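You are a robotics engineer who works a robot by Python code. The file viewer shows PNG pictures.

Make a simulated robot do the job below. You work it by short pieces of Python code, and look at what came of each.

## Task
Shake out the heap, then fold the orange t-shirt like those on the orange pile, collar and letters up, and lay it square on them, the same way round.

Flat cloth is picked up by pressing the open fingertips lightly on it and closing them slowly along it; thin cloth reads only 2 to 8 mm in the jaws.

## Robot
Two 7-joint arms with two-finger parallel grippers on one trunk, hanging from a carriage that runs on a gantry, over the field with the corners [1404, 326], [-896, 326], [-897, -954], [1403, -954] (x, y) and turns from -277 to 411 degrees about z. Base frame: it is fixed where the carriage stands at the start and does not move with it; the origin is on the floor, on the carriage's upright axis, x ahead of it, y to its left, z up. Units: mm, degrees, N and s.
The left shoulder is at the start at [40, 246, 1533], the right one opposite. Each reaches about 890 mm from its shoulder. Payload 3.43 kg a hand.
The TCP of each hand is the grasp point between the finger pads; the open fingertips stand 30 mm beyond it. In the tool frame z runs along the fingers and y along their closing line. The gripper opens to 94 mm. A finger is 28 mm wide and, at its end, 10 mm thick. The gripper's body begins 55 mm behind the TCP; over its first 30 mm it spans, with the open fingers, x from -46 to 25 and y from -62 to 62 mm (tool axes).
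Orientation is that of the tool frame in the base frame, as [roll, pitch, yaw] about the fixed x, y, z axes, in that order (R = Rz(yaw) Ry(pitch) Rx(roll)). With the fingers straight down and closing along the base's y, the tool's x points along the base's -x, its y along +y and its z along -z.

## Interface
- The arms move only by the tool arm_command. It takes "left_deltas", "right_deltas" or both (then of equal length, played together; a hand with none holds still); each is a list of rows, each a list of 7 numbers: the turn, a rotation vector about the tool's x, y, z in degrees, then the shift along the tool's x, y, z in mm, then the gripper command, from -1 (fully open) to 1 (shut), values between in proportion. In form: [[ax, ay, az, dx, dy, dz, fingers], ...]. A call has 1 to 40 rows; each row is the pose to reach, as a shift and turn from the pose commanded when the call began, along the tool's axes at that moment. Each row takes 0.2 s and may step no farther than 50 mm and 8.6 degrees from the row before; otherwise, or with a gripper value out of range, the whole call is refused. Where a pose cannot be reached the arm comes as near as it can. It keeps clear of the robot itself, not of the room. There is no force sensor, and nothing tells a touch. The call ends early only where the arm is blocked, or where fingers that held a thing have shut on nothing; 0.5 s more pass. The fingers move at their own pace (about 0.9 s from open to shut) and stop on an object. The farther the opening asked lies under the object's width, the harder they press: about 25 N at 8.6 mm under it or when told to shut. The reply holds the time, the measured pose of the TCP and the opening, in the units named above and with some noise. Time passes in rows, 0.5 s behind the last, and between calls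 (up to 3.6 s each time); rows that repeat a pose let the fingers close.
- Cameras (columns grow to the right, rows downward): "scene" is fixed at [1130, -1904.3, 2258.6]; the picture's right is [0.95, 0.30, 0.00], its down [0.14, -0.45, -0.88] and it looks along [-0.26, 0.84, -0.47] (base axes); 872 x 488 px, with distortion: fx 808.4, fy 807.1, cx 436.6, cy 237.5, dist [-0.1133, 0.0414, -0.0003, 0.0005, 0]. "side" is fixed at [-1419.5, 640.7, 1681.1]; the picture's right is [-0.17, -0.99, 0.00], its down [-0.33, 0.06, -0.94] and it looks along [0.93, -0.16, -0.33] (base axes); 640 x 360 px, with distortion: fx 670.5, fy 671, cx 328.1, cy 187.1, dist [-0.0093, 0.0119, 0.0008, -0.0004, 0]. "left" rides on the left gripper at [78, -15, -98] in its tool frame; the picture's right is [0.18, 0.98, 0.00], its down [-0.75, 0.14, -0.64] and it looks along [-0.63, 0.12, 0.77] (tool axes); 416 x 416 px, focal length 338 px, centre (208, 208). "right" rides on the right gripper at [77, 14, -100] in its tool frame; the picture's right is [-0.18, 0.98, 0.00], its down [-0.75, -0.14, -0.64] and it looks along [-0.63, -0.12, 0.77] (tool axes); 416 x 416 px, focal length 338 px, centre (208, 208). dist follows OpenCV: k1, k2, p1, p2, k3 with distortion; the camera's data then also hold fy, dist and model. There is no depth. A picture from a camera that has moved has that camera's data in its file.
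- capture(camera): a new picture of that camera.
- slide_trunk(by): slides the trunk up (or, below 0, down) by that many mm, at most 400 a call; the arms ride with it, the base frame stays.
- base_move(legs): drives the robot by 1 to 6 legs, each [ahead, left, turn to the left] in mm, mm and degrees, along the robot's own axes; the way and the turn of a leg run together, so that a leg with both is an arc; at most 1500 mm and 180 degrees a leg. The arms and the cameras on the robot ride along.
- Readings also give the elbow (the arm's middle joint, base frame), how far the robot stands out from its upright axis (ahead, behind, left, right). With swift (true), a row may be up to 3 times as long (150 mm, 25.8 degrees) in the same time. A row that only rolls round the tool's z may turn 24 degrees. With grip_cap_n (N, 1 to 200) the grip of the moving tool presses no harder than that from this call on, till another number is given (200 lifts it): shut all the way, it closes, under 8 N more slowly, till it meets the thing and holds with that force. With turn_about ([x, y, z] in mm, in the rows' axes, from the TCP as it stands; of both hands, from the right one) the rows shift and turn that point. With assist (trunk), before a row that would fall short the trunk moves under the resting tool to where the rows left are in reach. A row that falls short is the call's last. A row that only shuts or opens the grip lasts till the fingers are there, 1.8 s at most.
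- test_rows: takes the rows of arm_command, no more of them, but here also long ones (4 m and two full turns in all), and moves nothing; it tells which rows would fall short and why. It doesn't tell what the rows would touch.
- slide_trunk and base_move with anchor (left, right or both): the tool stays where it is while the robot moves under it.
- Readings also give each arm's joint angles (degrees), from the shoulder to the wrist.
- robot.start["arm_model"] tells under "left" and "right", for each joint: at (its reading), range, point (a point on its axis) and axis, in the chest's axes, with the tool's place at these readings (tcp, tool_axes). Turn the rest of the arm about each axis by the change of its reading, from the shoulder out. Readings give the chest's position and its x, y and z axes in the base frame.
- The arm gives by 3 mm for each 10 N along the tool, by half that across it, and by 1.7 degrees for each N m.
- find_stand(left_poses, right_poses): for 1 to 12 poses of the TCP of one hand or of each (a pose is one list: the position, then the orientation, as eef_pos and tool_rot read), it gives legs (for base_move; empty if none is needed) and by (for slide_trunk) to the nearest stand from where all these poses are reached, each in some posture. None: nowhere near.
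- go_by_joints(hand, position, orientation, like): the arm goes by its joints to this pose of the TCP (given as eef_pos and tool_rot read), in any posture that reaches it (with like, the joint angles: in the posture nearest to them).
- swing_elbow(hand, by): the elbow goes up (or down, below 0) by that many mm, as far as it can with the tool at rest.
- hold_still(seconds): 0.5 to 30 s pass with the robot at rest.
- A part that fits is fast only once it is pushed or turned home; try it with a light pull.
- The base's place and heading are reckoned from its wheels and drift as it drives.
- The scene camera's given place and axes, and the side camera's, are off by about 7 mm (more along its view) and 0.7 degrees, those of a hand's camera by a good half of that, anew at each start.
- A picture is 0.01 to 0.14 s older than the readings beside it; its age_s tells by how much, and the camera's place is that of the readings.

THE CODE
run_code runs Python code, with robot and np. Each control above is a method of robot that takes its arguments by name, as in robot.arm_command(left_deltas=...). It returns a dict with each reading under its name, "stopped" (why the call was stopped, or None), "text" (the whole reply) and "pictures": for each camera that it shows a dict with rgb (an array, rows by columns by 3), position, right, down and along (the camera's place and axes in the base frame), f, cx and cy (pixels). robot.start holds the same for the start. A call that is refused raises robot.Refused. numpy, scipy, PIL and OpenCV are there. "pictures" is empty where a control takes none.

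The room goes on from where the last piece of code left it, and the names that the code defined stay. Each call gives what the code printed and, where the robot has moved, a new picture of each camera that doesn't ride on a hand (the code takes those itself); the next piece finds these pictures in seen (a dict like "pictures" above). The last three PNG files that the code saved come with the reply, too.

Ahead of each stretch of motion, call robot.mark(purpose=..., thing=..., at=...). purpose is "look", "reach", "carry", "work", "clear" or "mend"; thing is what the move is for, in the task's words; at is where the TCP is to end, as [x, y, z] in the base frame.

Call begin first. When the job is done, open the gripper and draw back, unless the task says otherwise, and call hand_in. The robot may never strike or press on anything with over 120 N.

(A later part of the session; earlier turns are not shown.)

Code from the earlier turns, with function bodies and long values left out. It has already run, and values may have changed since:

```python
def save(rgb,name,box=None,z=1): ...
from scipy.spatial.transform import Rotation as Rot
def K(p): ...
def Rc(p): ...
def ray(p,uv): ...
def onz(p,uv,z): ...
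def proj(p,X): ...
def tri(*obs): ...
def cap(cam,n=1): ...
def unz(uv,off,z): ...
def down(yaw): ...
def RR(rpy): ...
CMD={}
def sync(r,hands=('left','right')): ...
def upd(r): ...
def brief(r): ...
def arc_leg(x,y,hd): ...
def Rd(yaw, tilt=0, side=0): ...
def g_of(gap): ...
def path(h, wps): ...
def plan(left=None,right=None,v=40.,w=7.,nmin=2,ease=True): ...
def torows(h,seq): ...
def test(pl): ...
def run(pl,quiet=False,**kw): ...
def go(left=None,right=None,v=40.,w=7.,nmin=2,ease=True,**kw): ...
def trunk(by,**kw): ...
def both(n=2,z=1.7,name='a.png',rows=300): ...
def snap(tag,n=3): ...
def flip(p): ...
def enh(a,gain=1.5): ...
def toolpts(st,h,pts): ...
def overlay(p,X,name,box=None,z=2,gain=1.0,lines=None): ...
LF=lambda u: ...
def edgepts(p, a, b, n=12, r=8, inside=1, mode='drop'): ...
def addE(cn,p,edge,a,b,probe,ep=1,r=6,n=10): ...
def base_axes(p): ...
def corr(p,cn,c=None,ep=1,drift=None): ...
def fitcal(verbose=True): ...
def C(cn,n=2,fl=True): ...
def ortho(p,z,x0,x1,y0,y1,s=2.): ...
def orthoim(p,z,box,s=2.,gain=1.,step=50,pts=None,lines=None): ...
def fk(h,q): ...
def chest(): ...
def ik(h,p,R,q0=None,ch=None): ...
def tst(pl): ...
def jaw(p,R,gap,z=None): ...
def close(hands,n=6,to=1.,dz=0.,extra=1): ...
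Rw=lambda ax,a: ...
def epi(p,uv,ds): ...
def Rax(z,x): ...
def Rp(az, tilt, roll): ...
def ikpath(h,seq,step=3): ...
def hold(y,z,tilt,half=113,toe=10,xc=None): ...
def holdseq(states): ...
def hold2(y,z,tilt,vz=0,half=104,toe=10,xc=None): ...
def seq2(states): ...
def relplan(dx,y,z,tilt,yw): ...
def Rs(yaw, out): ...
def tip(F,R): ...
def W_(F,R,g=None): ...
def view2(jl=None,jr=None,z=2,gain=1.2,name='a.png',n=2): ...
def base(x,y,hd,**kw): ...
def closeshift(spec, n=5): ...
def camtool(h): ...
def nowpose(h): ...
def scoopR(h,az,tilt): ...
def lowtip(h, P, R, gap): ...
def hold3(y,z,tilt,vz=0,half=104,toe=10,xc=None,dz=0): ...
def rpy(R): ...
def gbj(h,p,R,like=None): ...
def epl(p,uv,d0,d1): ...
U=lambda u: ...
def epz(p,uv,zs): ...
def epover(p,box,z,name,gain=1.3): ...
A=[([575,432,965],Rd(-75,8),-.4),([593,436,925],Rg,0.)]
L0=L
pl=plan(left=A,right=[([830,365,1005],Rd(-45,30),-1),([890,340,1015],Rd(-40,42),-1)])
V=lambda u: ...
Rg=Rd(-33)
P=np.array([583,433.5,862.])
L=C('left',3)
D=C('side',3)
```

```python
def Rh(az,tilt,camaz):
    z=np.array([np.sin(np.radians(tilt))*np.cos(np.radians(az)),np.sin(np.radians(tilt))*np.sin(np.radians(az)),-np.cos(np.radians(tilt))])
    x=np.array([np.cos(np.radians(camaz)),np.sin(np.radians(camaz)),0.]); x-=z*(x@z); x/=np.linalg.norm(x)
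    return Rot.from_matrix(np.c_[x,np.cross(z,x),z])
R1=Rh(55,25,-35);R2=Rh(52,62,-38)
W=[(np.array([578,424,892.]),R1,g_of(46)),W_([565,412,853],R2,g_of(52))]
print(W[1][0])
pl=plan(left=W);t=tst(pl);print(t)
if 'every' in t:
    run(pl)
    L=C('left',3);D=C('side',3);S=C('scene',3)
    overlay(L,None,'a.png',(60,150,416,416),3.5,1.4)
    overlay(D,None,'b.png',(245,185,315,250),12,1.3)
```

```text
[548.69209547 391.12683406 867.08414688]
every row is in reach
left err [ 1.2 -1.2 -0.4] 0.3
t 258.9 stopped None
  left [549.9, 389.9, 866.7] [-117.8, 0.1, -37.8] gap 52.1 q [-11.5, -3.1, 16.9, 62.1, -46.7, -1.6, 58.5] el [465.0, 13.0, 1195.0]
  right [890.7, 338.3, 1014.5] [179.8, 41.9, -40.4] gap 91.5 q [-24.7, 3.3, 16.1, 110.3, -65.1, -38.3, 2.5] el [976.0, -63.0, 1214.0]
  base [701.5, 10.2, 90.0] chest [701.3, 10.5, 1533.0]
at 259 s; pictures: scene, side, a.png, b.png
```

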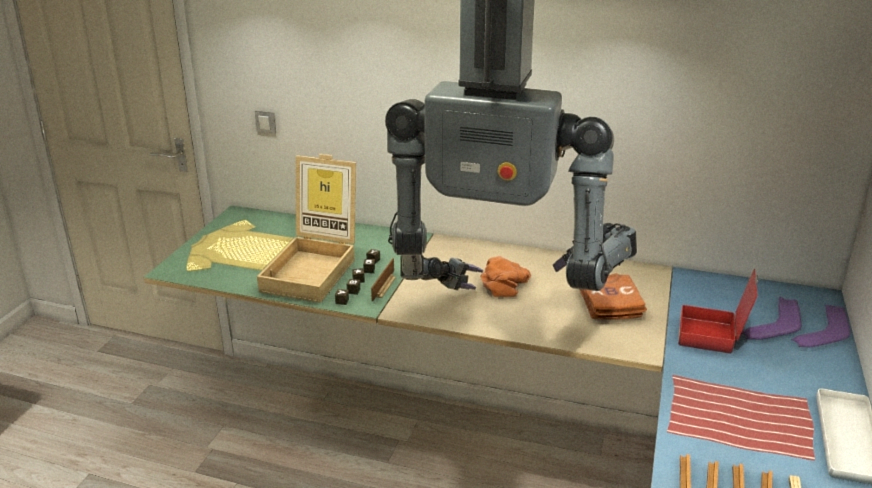

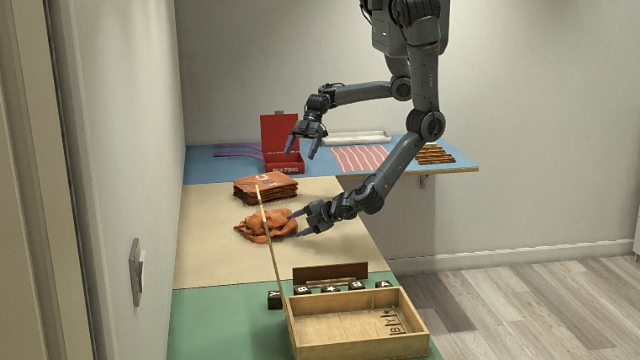

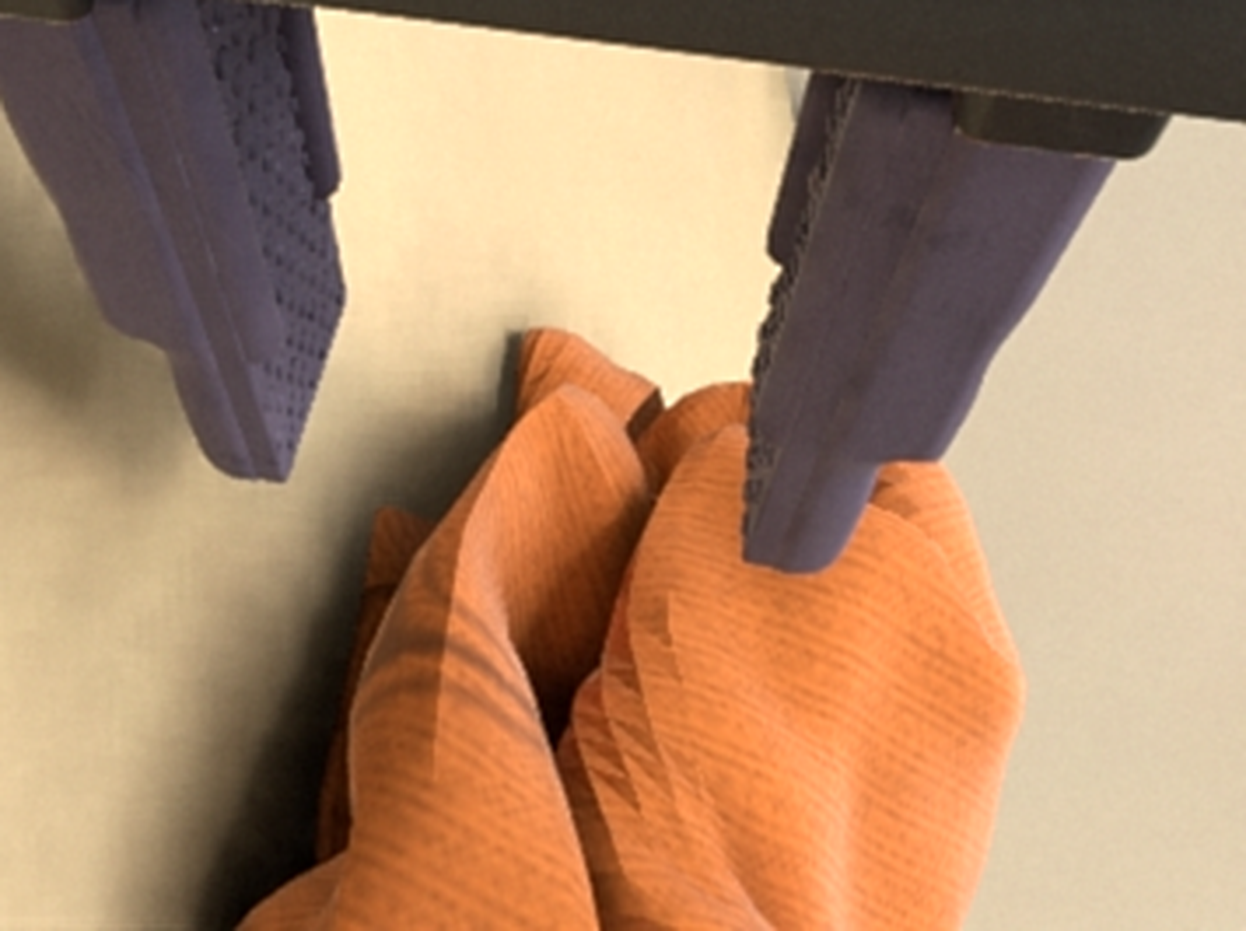

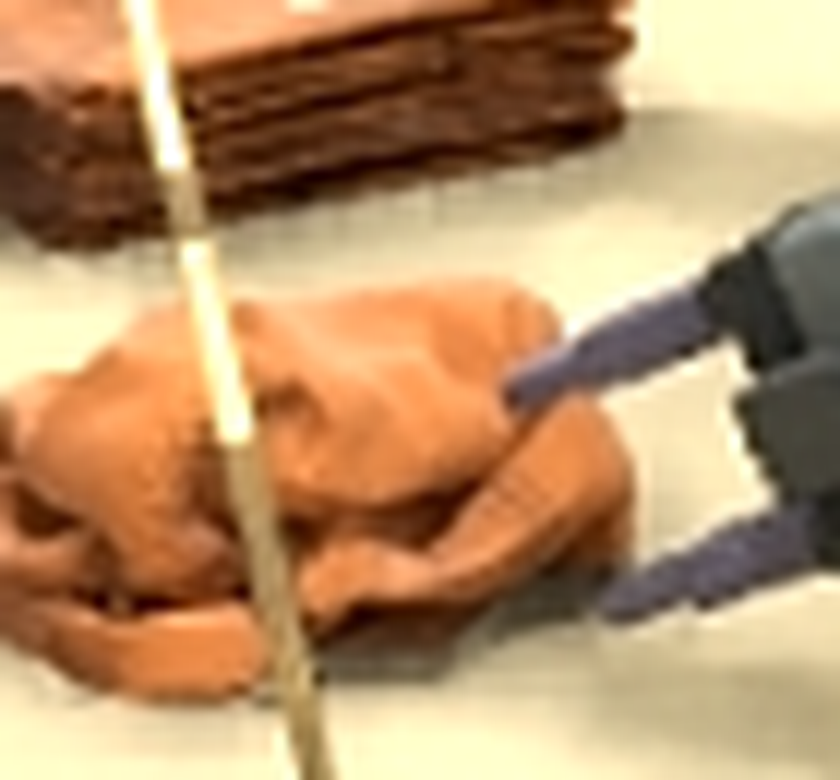

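```python
U=lambda u:unz(u,(60,150),3.5)
L0=L
pts=[(565,387),(480,478),(425,555),(368,670),(470,660),(530,715),(382,510)]
zs=[800,815,830,845,860]
epover(D,(262,205,305,245),26,'a.png');epover(S,(475,262,515,300),26,'b.png')
for u in pts: print([x.round().tolist() for x in epz(L,U(u),zs)])
```

```text
[[569.0, 528.0, 800.0], [568.0, 497.0, 815.0], [566.0, 466.0, 830.0], [565.0, 436.0, 845.0], [563.0, 405.0, 860.0]]
[[583.0, 484.0, 800.0], [580.0, 459.0, 815.0], [576.0, 433.0, 830.0], [573.0, 408.0, 845.0], [570.0, 383.0, 860.0]]
[[593.0, 461.0, 800.0], [588.0, 439.0, 815.0], [584.0, 416.0, 830.0], [580.0, 394.0, 845.0], [575.0, 371.0, 860.0]]
[[606.0, 441.0, 800.0], [600.0, 421.0, 815.0], [594.0, 401.0, 830.0], [588.0, 381.0, 845.0], [582.0, 361.0, 860.0]]
[[614.0, 472.0, 800.0], [607.0, 448.0, 815.0], [600.0, 424.0, 830.0], [593.0, 400.0, 845.0], [586.0, 377.0, 860.0]]
[[630.0, 491.0, 800.0], [621.0, 465.0, 815.0], [612.0, 439.0, 830.0], [603.0, 413.0, 845.0], [594.0, 386.0, 860.0]]
[[582.0, 450.0, 800.0], [579.0, 429.0, 815.0], [576.0, 408.0, 830.0], [573.0, 387.0, 845.0], [570.0, 365.0, 860.0]]
at 259 s; pictures: a.png, b.png
```

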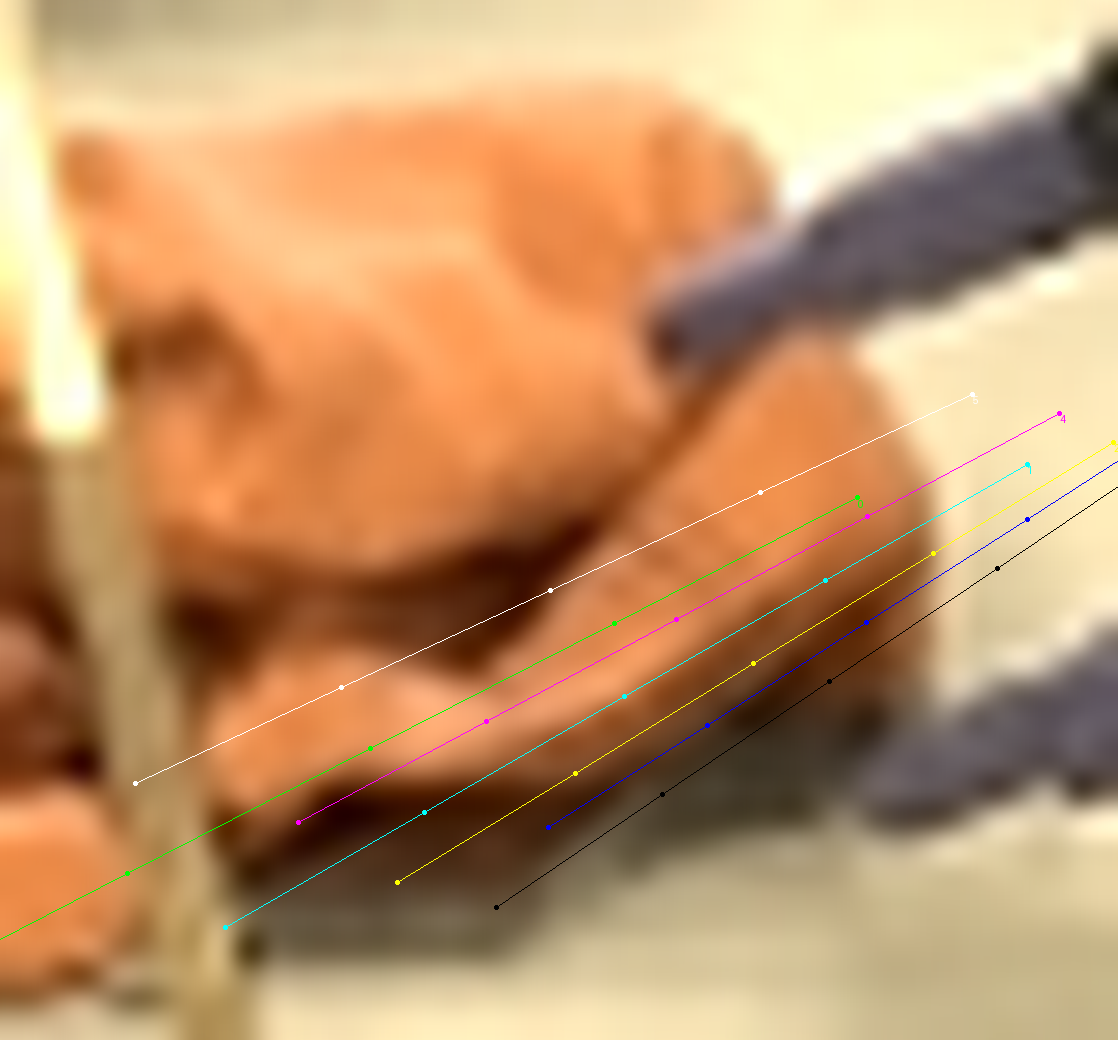

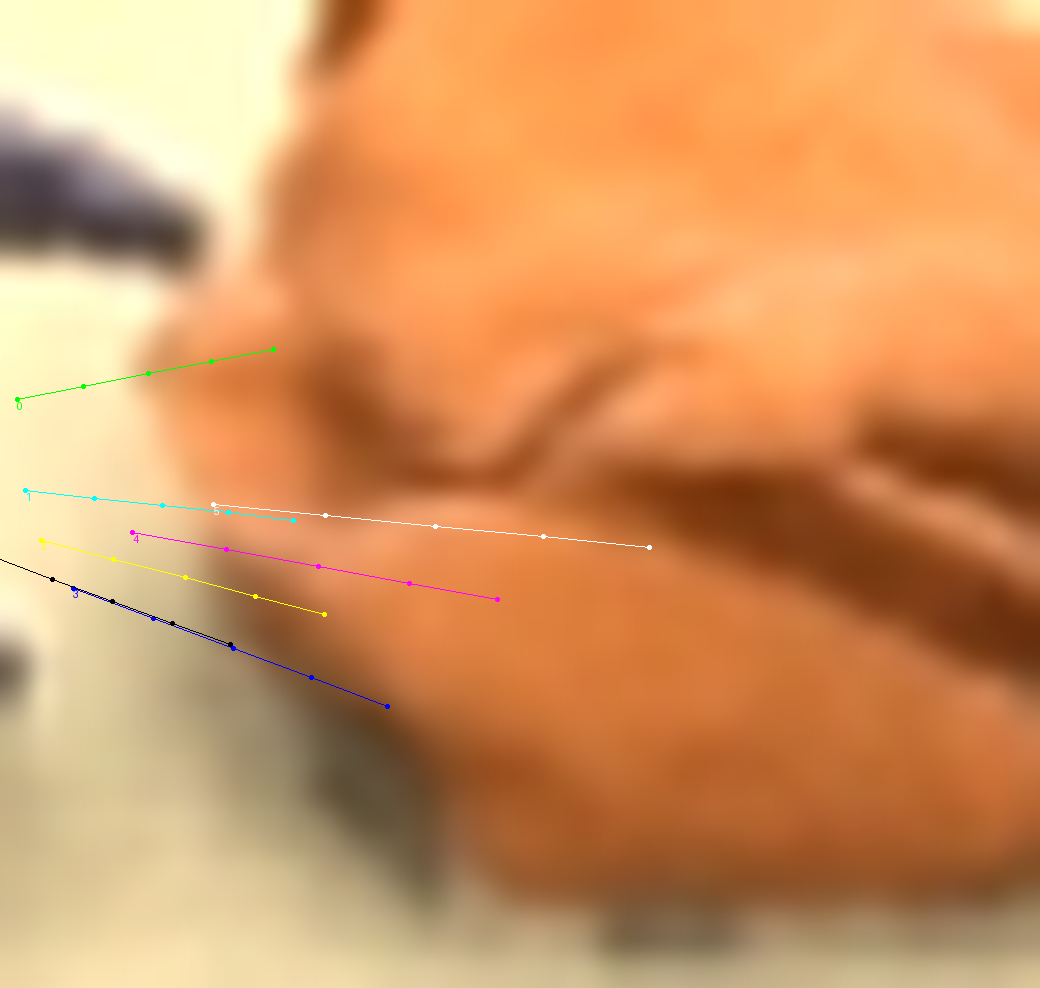

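```python
R=C('right',3);S=C('scene',5);D=C('side',5)
overlay(R,None,'a.png',(0,116,416,416),2,1.3)
overlay(S,None,'b.png',(470,245,540,305),14,1.3)
orthoim(S,830,(540,780,340,600),4,1.3,25).save('c.png')
```

```text
at 259 s; pictures: a.png, b.png, c.png
```

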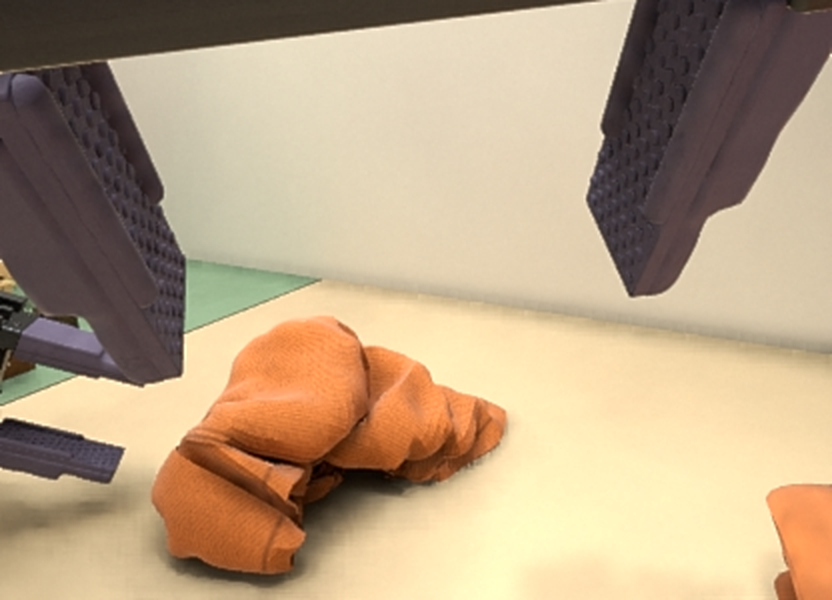

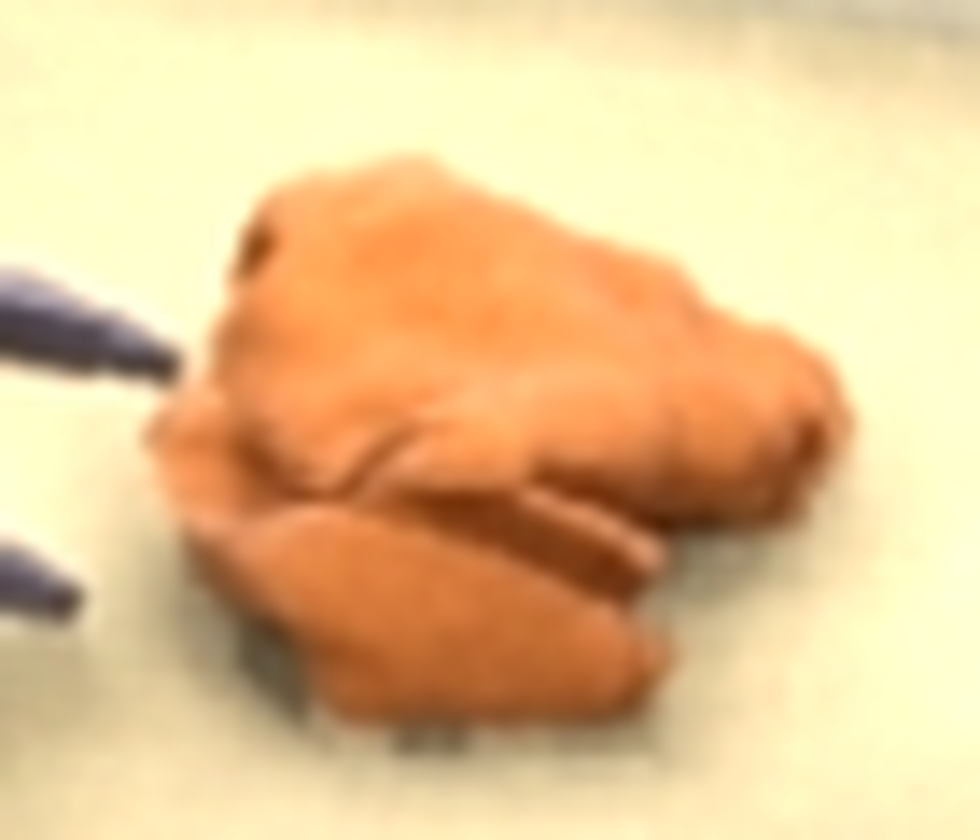

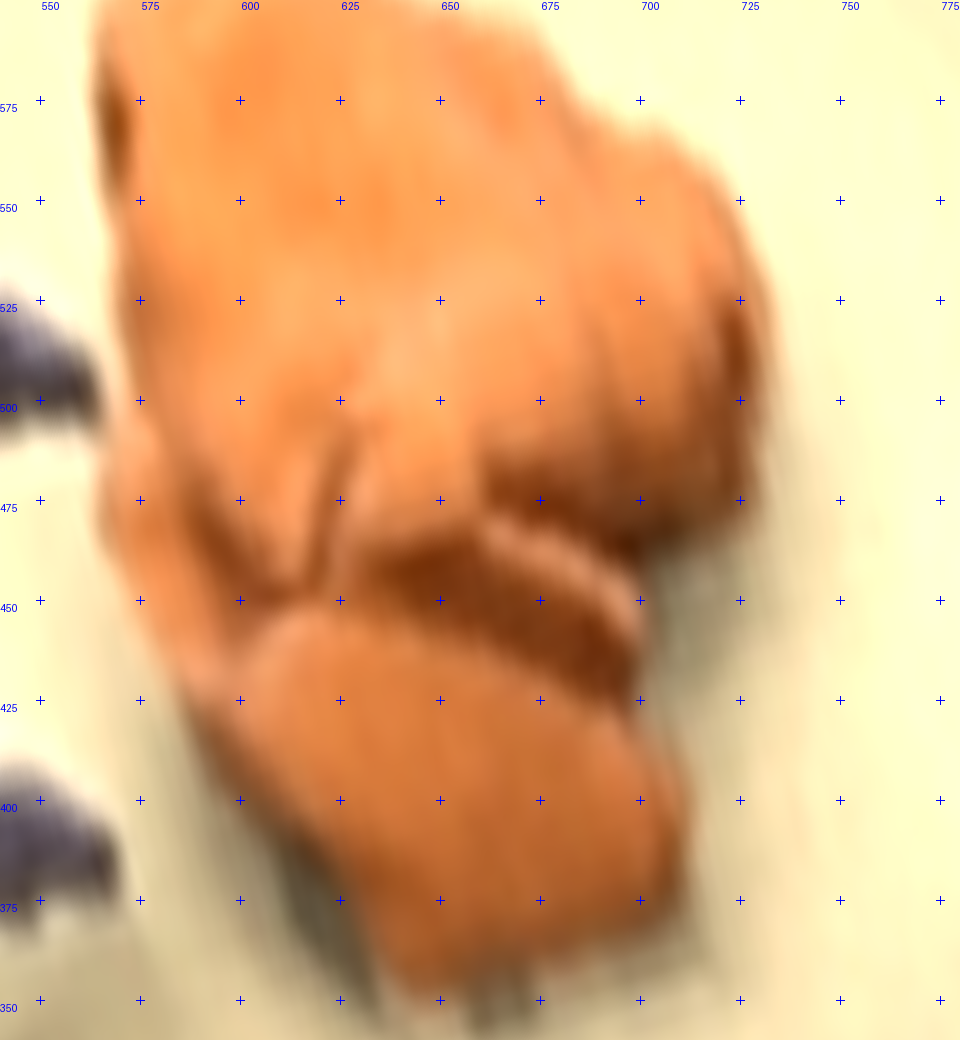

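```python
for a,b in [((290,572),(635,710)),((304,537),(672,660)),((305,472),(662,552)),((172,556),(340,720)),((240,456),(530,490)),((235,485),(520,555))]:
    print(tri((R,unz(a,(0,116),2)),(S,unz(b,(470,245),14))))
Rs_=Rd(-20,30)
W=[([800,360,960],Rd(-28,34),-1),W_([700,400,850],Rs_,-1),W_([678,407,808],Rs_,-1),W_([720,400,900],Rd(-20,35),1),W_([700,430,1020],Rd(-20,35),1)]
pl=plan(right=W);print(tst(pl))
q=None
for p,Rr,g in W: q,e,el=ik('right',p,Rr,q);print(q,e,el)
```

```text
(array([702. , 417.2, 802.2]), [1.9, 1.9])
(array([708.3, 424.1, 816.6]), [0.7, 0.7])
(array([702.2, 434.4, 842.3]), [2.5, 2.5])
(array([635. , 389.3, 802.8]), [2.8, 2.8])
(array([673. , 418.2, 857.6]), [3.1, 3.1])
(array([672.5, 412.5, 843.3]), [2.3, 2.3])
every row is in reach
[-16.   2.  -1.  97. -53. -50. -10.] 0.0 [ 961.  -10. 1198.]
[ -1.  -0. -17.  70. -34. -45. -24.] 0.0 [ 937.   75. 1194.]
[  5.  -3. -20.  55. -27. -37. -29.] 0.0 [ 919.  110. 1199.]
[ -5.   2. -11.  81. -46. -46. -16.] 0.0 [ 953.   54. 1193.]
[  1.  -3.  -6.  95. -71. -60.   8.] 0.0 [ 926.   86. 1195.]
at 259 s; pictures: scene, side
```

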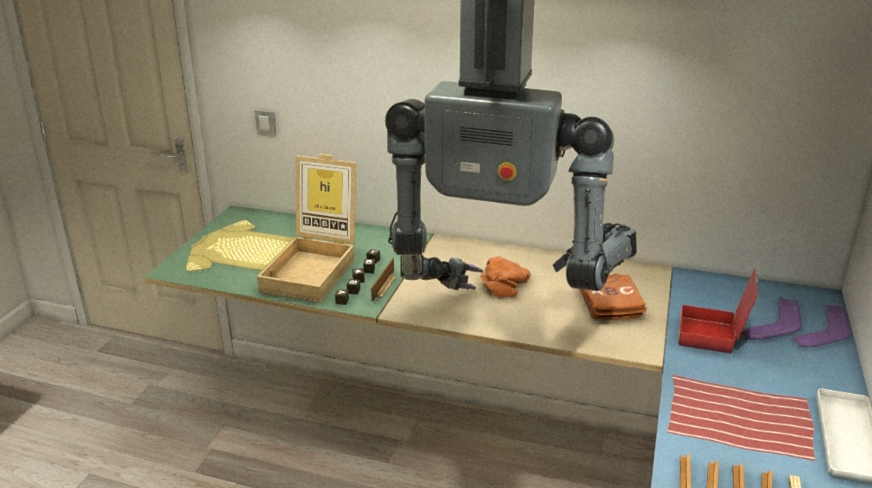

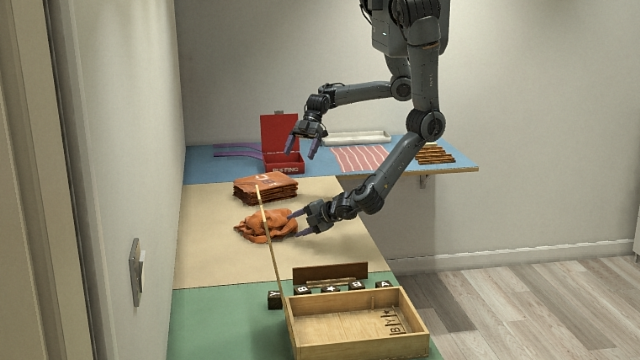

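```python
Rs_=Rd(-8,33)
F=np.array([679,418,812.]);zt=Rs_.apply([0,0,1])
W=[([810,375,965],Rd(-22,36),-.6),W_(F-zt*62,Rs_,g_of(60))]
pl=plan(right=W+[W_(F,Rs_,g_of(60))]);t=tst(pl);print(t)
if 'every' in t:
    robot.mark(purpose='reach',thing='orange t-shirt (sleeve)',at=tip(F,Rs_).round().tolist())
    go(right=W)
    R=C('right',3)
    overlay(R,None,'a.png',(0,116,416,416),3,1.3,lines=[jaw(tip(F,Rs_),Rs_,60),jaw(tip(F-zt*30,Rs_),Rs_,60)])
```

```text
every row is in reach
right err [ 1.3 -1.7 -0.5] 0.1
t 261.1 stopped None
  left [550.3, 390.8, 866.9] [-117.9, 0.1, -37.9] gap 52.1 q [-11.5, -3.2, 16.8, 62.3, -46.6, -1.9, 58.6] el [465.0, 13.0, 1195.0]
  right [729.9, 409.3, 888.7] [-180.0, 32.9, -8.1] gap 59.5 q [5.4, 1.5, -12.9, 64.4, -49.4, -44.0, -26.0] el [949.0, 113.0, 1198.0]
  base [701.5, 10.2, 90.0] chest [701.4, 10.5, 1532.7]
at 261 s; pictures: scene, side, a.png
```

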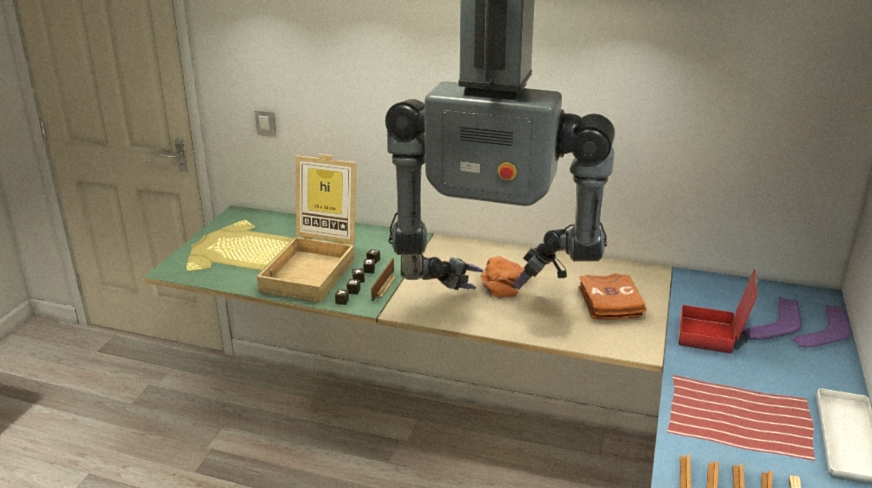

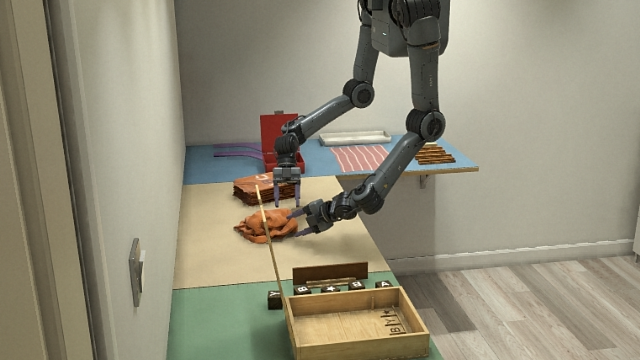

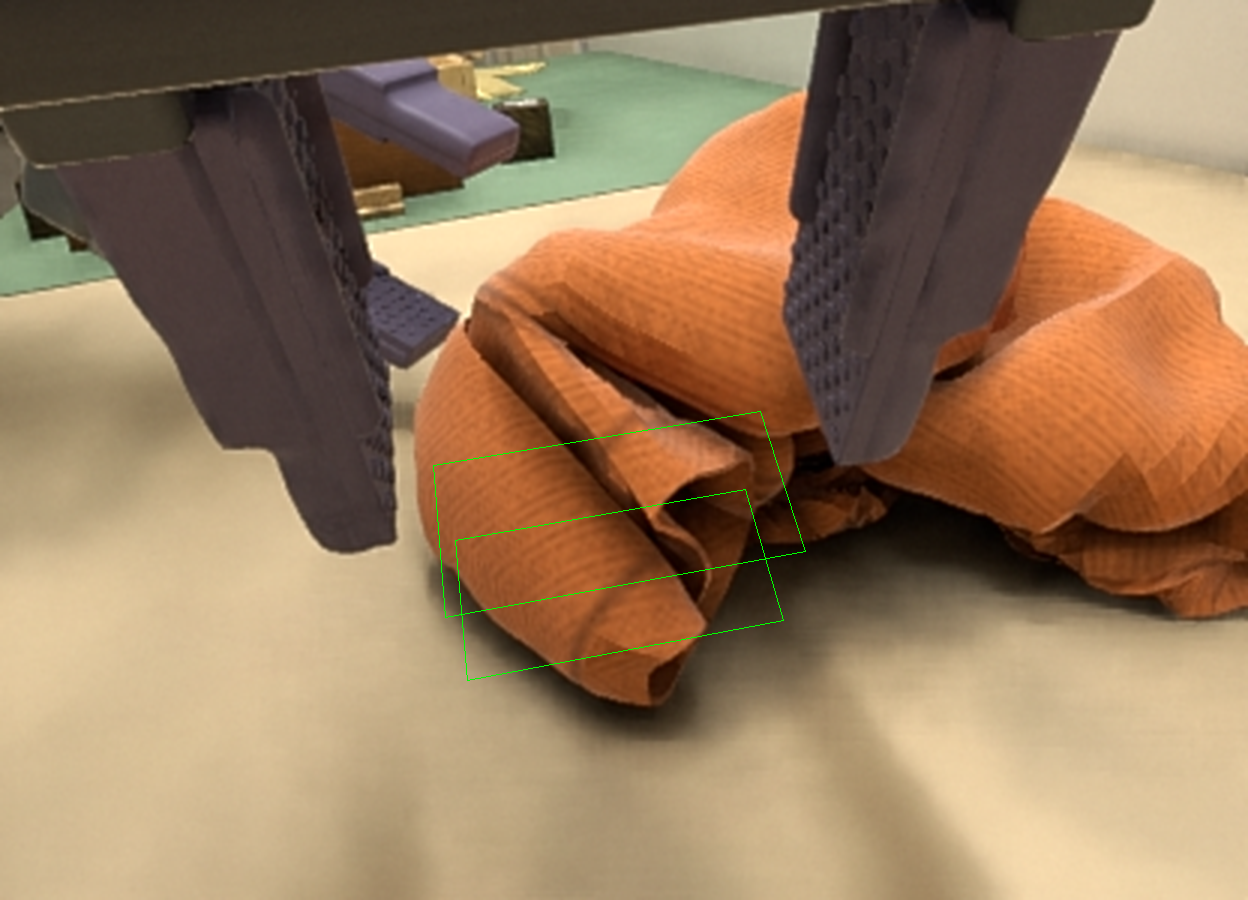

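```python
F=np.array([679,421,812.])
go(right=[W_(F,Rs_,g_of(60))],v=25)
p,Rr=CMD['right']
run({'right':[(p,Rr,g) for g in (0.3,1.,1.)]},grip_cap_n=14)
robot.mark(purpose='work',thing='orange t-shirt (raise the sleeve to free the shoulder)',at=[720,420,975])
go(right=[W_([684,421,880],Rd(-8,36),1),W_([695,425,950],Rd(-10,40),1)],v=30)
L=C('left',3);R=C('right',3);D=C('side',3);S=C('scene',3)
a=overlay(L,None,'a.png',(0,116,416,416),2,1.3);b=overlay(R,None,'a.png',(0,116,416,416),2,1.3);save(np.hstack([np.array(a),np.array(b)]),'a.png')
a=overlay(D,None,'b.png',(235,160,325,250),9,1.3);b=overlay(S,None,'b.png',(460,215,550,305),9,1.3);save(np.hstack([np.array(a),np.array(b)]),'b.png')
```

```text
right err [ 0.3 -1.7 -0.5] 0.1
t 262.4 stopped None
  left [550.3, 390.7, 866.9] [-117.9, 0.1, -37.8] gap 52.1 q [-11.5, -3.2, 16.8, 62.3, -46.5, -1.9, 58.6] el [465.0, 13.0, 1195.0]
  right [695.5, 417.0, 836.7] [-180.0, 32.9, -8.1] gap 59.5 q [13.2, -2.7, -17.8, 43.8, -38.3, -34.4, -35.3] el [922.0, 157.0, 1210.0]
  base [701.5, 10.2, 90.0] chest [701.4, 10.5, 1532.7]
right err [ 1.1 -1.5 -0.6] 0.1
t 265.5 stopped None
  left [550.2, 390.8, 866.9] [-117.9, 0.1, -37.9] gap 52.1 q [-11.5, -3.2, 16.8, 62.3, -46.6, -1.9, 58.6] el [465.0, 13.0, 1195.0]
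  right [696.3, 417.2, 836.6] [-180.0, 32.9, -8.1] gap 6.8 q [13.2, -2.6, -17.8, 43.8, -38.3, -34.4, -35.3] el [923.0, 157.0, 1210.0]
  base [701.5, 10.2, 90.0] chest [701.4, 10.5, 1532.7]
right err [ 1.2 -1.9 -0.3] 0.3
t 267.2 stopped None
  left [550.2, 390.7, 866.9] [-117.9, 0.1, -37.9] gap 52.1 q [-11.4, -3.1, 16.8, 62.2, -46.6, -1.8, 58.5] el [465.0, 13.0, 1195.0]
  right [715.2, 419.8, 972.7] [179.9, 39.8, -9.9] gap 6.8 q [3.1, -1.2, -5.7, 78.0, -64.6, -48.0, -12.8] el [937.0, 99.9, 1197.0]
  base [701.5, 10.2, 90.0] chest [701.4, 10.4, 1533.1]
at 268 s; pictures: scene, side, a.png, b.png
```

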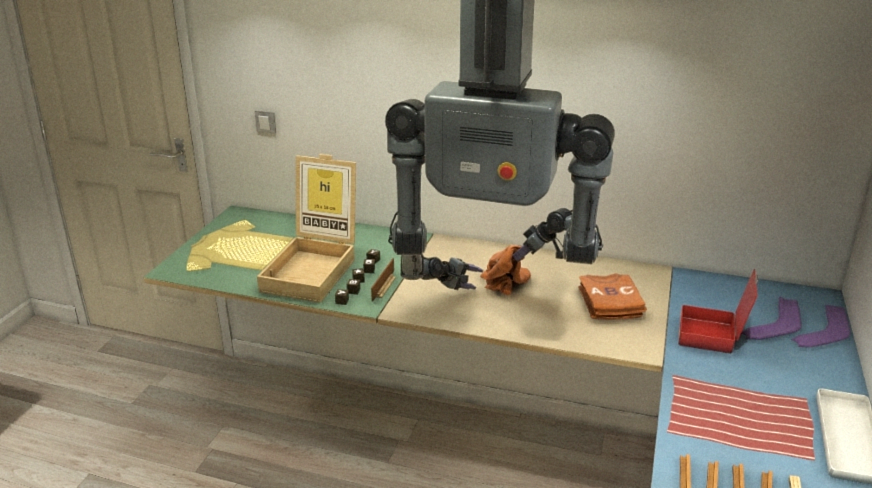

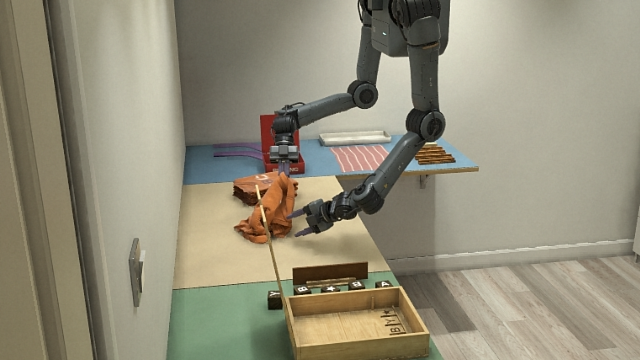

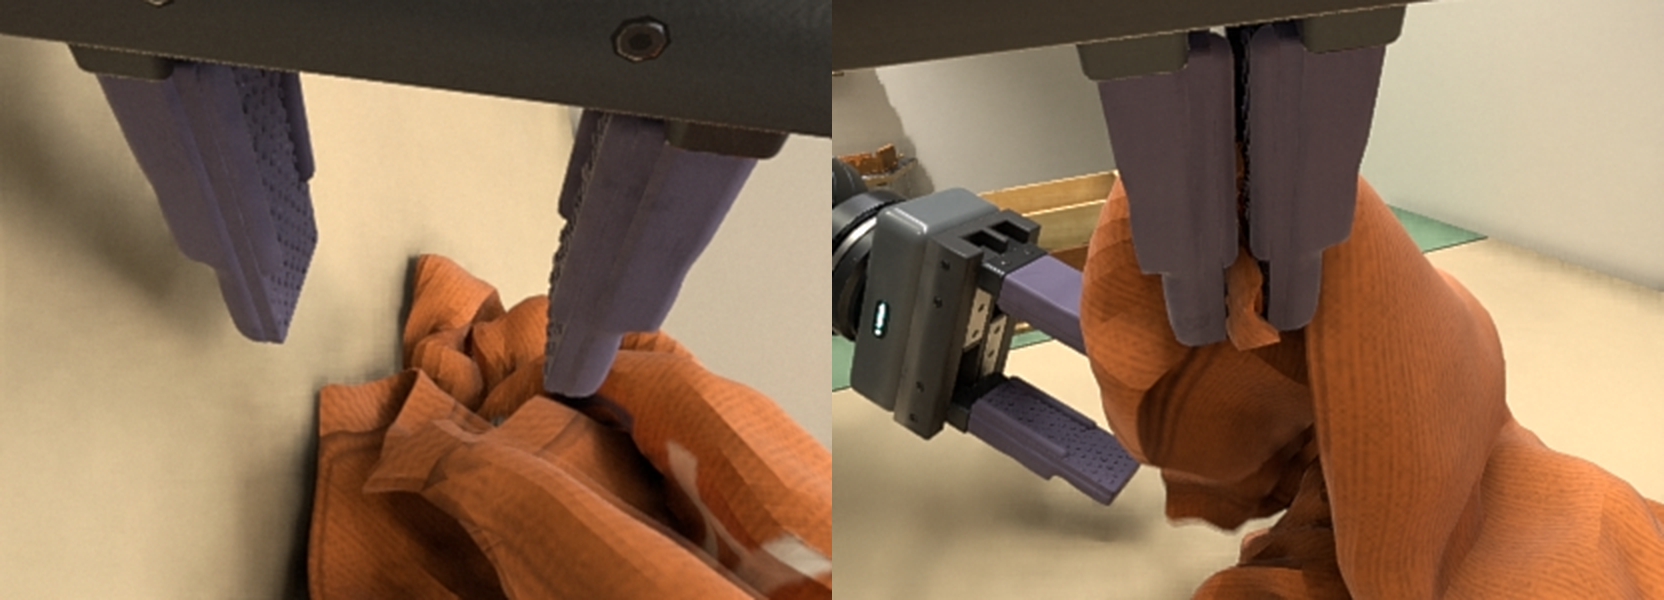

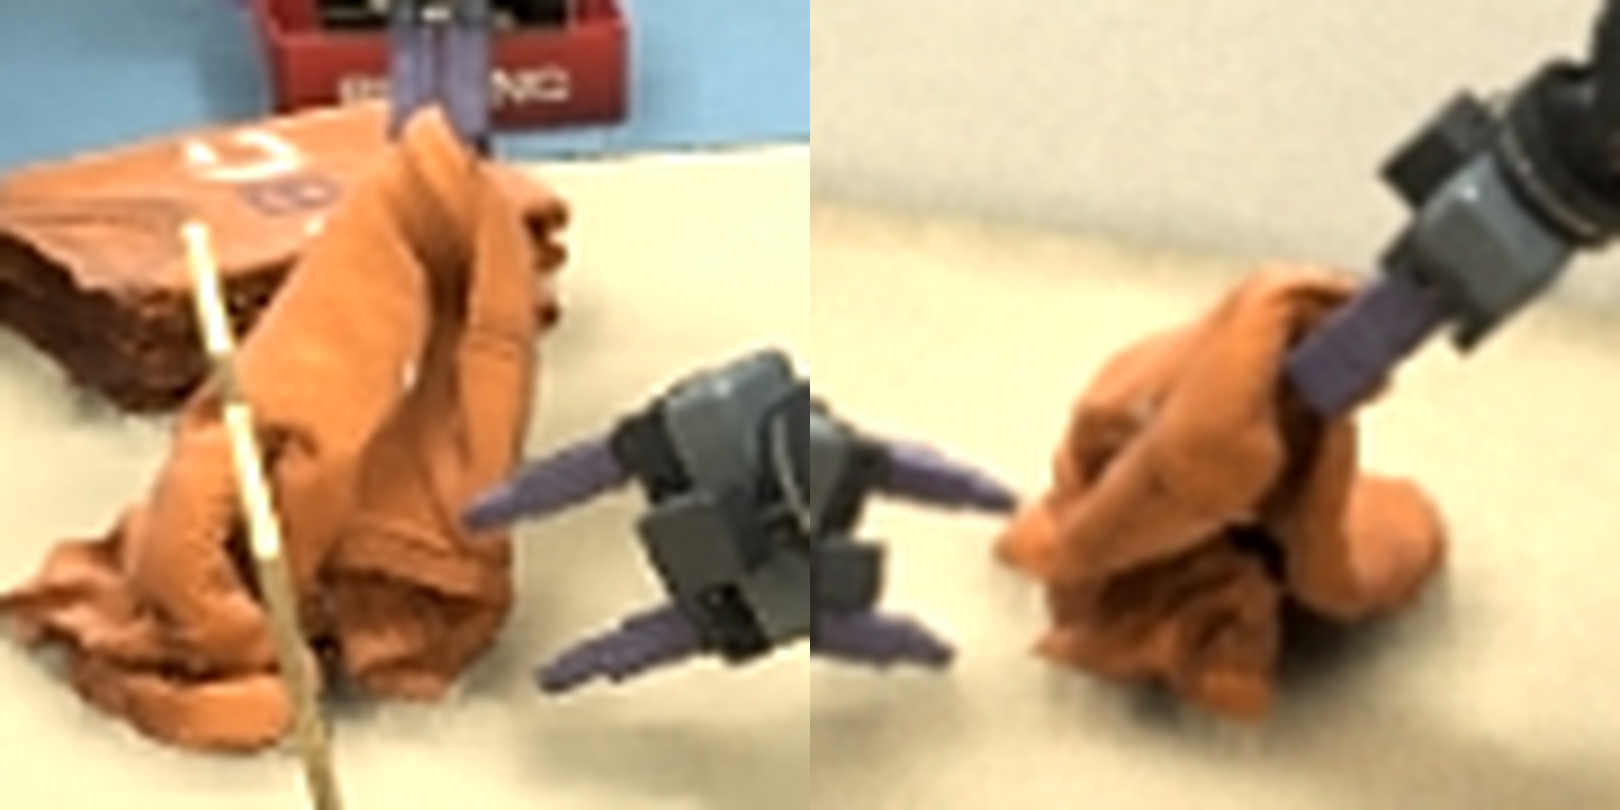

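```python
L=C('left',4);R=C('right',3);D=C('side',5);S=C('scene',5)
overlay(L,None,'a.png',(130,270,416,416),4.5,1.5)
U=lambda u:unz(u,(0,116),2)
pts=[(365,490),(432,480),(480,540),(540,595),(600,540),(680,590)]
zs=[850,865,880,895,910]
epover(D,(262,170,312,235),16,'b.png');epover(S,(475,238,525,298),16,'c.png')
for u in pts: print([x.round().tolist() for x in epz(L,U(u),zs)])
```

```text
[[596.0, 384.0, 850.0], [588.0, 362.0, 865.0], [580.0, 340.0, 880.0], [572.0, 319.0, 895.0], [564.0, 297.0, 910.0]]
[[603.0, 409.0, 850.0], [593.0, 382.0, 865.0], [584.0, 355.0, 880.0], [575.0, 328.0, 895.0], [565.0, 301.0, 910.0]]
[[622.0, 427.0, 850.0], [609.0, 396.0, 865.0], [596.0, 366.0, 880.0], [582.0, 335.0, 895.0], [569.0, 304.0, 910.0]]
[[649.0, 458.0, 850.0], [630.0, 421.0, 865.0], [611.0, 384.0, 880.0], [592.0, 347.0, 895.0], [573.0, 310.0, 910.0]]
[[660.0, 520.0, 850.0], [639.0, 470.0, 865.0], [618.0, 420.0, 880.0], [597.0, 370.0, 895.0], [575.0, 320.0, 910.0]]
[[732.0, 639.0, 850.0], [696.0, 564.0, 865.0], [660.0, 490.0, 880.0], [624.0, 415.0, 895.0], [587.0, 340.0, 910.0]]
at 268 s; pictures: a.png, b.png, c.png
```

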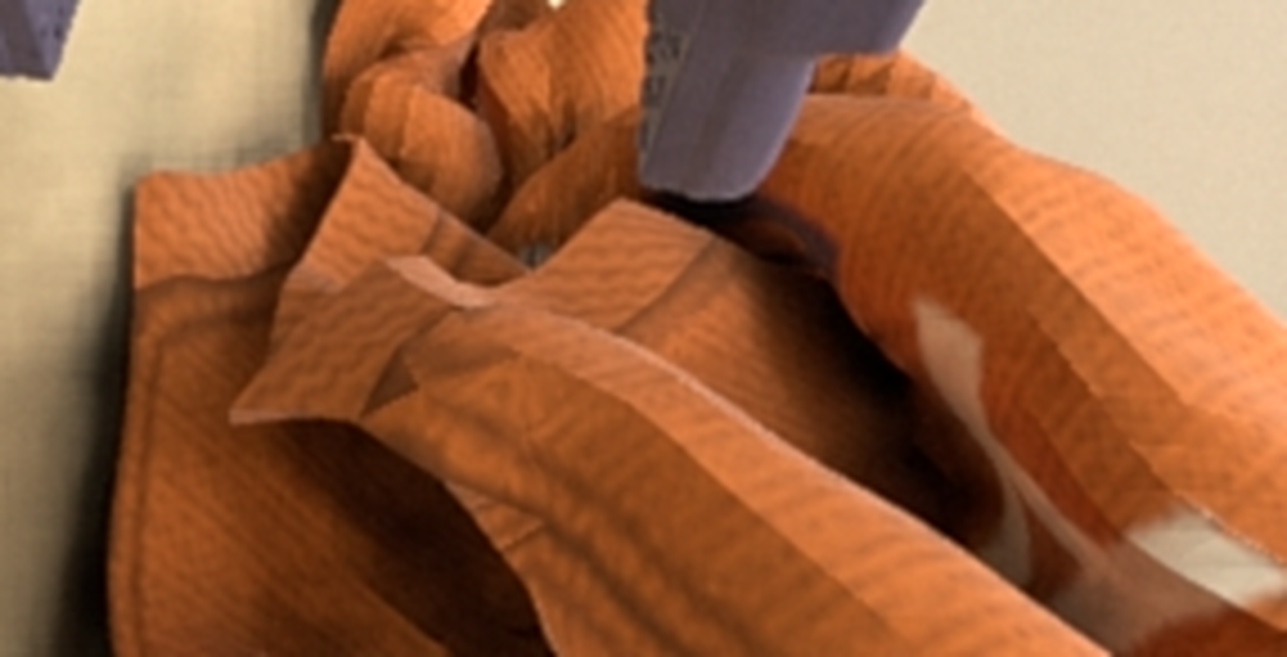

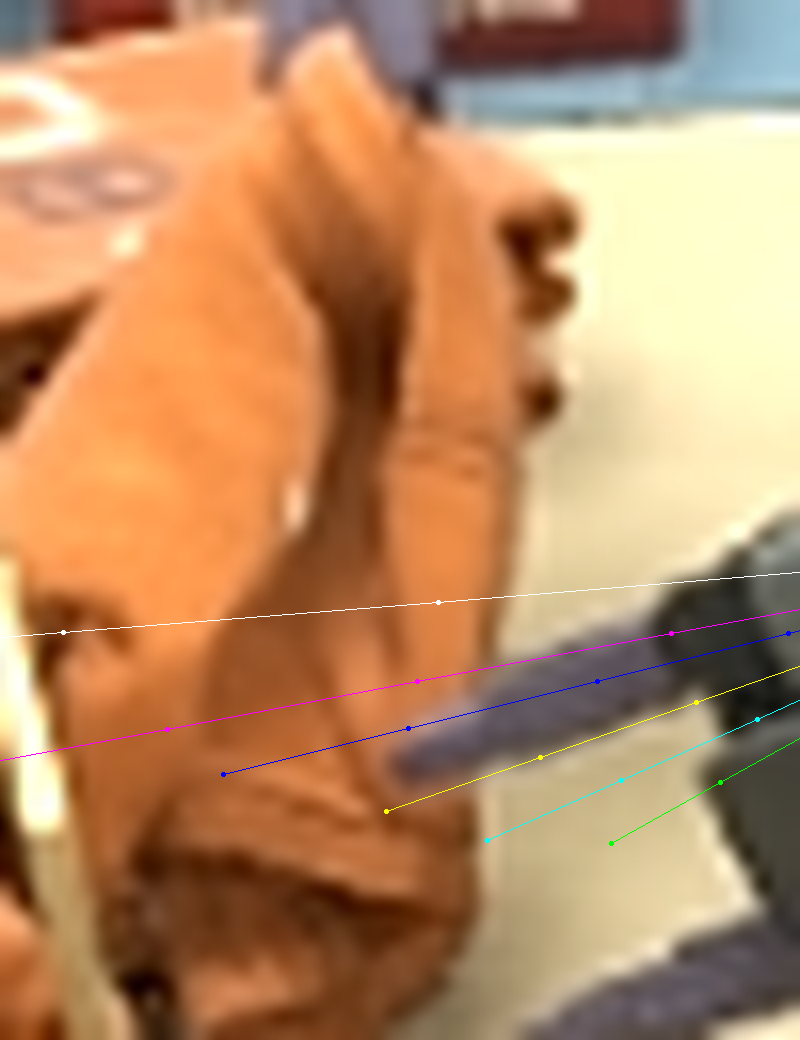

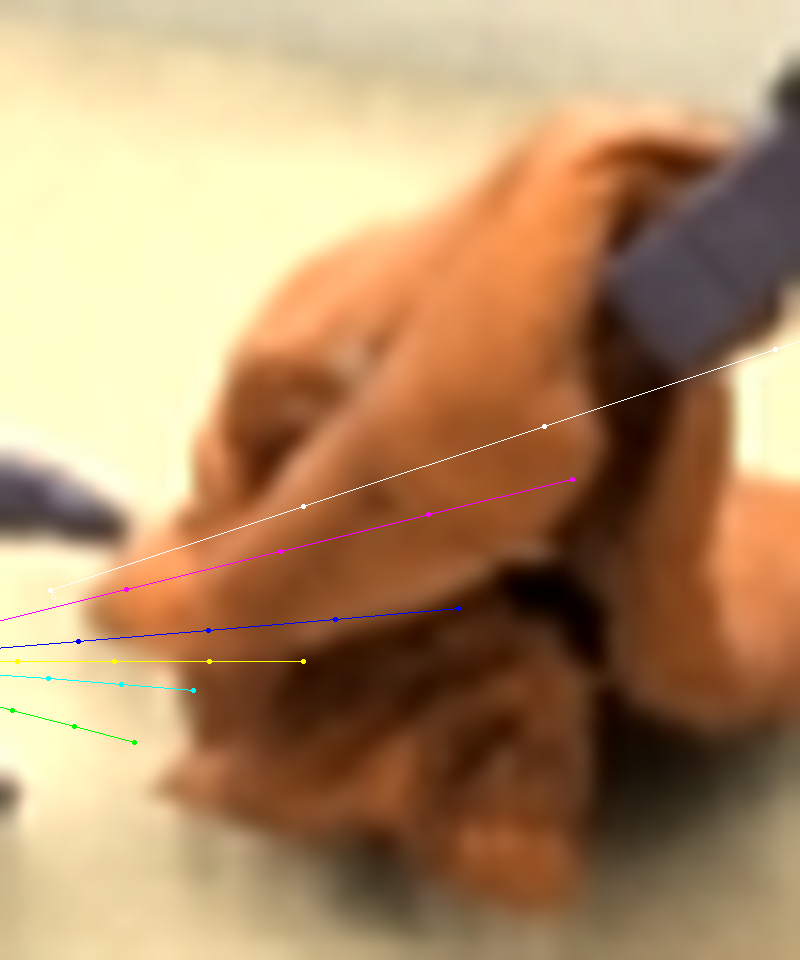

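```python
WR=[W_([692,445,1030],Rd(-50,36),1),W_([685,470,1110],Rd(-100,32),1)]
WL=[([555,335,920],Rp(60,70,-50),g_of(56)),([600,300,985],Rd(-112,82),g_of(60))]
print((Rh(52,62,-38).inv()*Rp(52,62,-90)).magnitude())
pl=plan(left=WL,right=WR,w=6.5);t=tst(pl);print(len(pl['left']),t)
if 'every' in t:
    robot.mark(purpose='work',thing='orange t-shirt (turn its shoulder to the left hand)',at=WR[-1][0].round().tolist())
    run(pl)
    L=C('left',3);R=C('right',2);D=C('side',3);S=C('scene',3)
    a=overlay(L,None,'a.png',(0,116,416,416),2.5,1.3);b=overlay(R,None,'a.png',(100,116,316,416),2.5,1.3);save(np.hstack([np.array(a),np.array(b)]),'a.png')
    a=overlay(D,None,'b.png',(225,120,335,250),7,1.3);b=overlay(S,None,'b.png',(455,175,565,305),7,1.3);save(np.hstack([np.array(a),np.array(b)]),'b.png')
```

```text
3.251669631848525e-16
15 every row is in reach
left err [ 1.2 -0.3 -0.2] 0.1
right err [ 0.8 -1.9 -0.7] 0.1
t 271.3 stopped None
  left [601.2, 299.7, 984.8] [179.9, 82.0, -112.0] gap 58.3 q [-38.7, -4.1, -2.8, 90.9, -23.6, 25.1, -19.0] el [481.0, -136.0, 1250.0]
  right [683.0, 452.4, 1134.7] [179.9, 32.1, -100.0] gap 6.8 q [40.8, 10.5, -89.6, 99.2, 66.6, -100.0, 30.9] el [979.0, 272.0, 1276.0]
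  base [701.5, 10.2, 90.0] chest [701.4, 10.4, 1532.6]
at 272 s; pictures: scene, side, a.png, b.png
```

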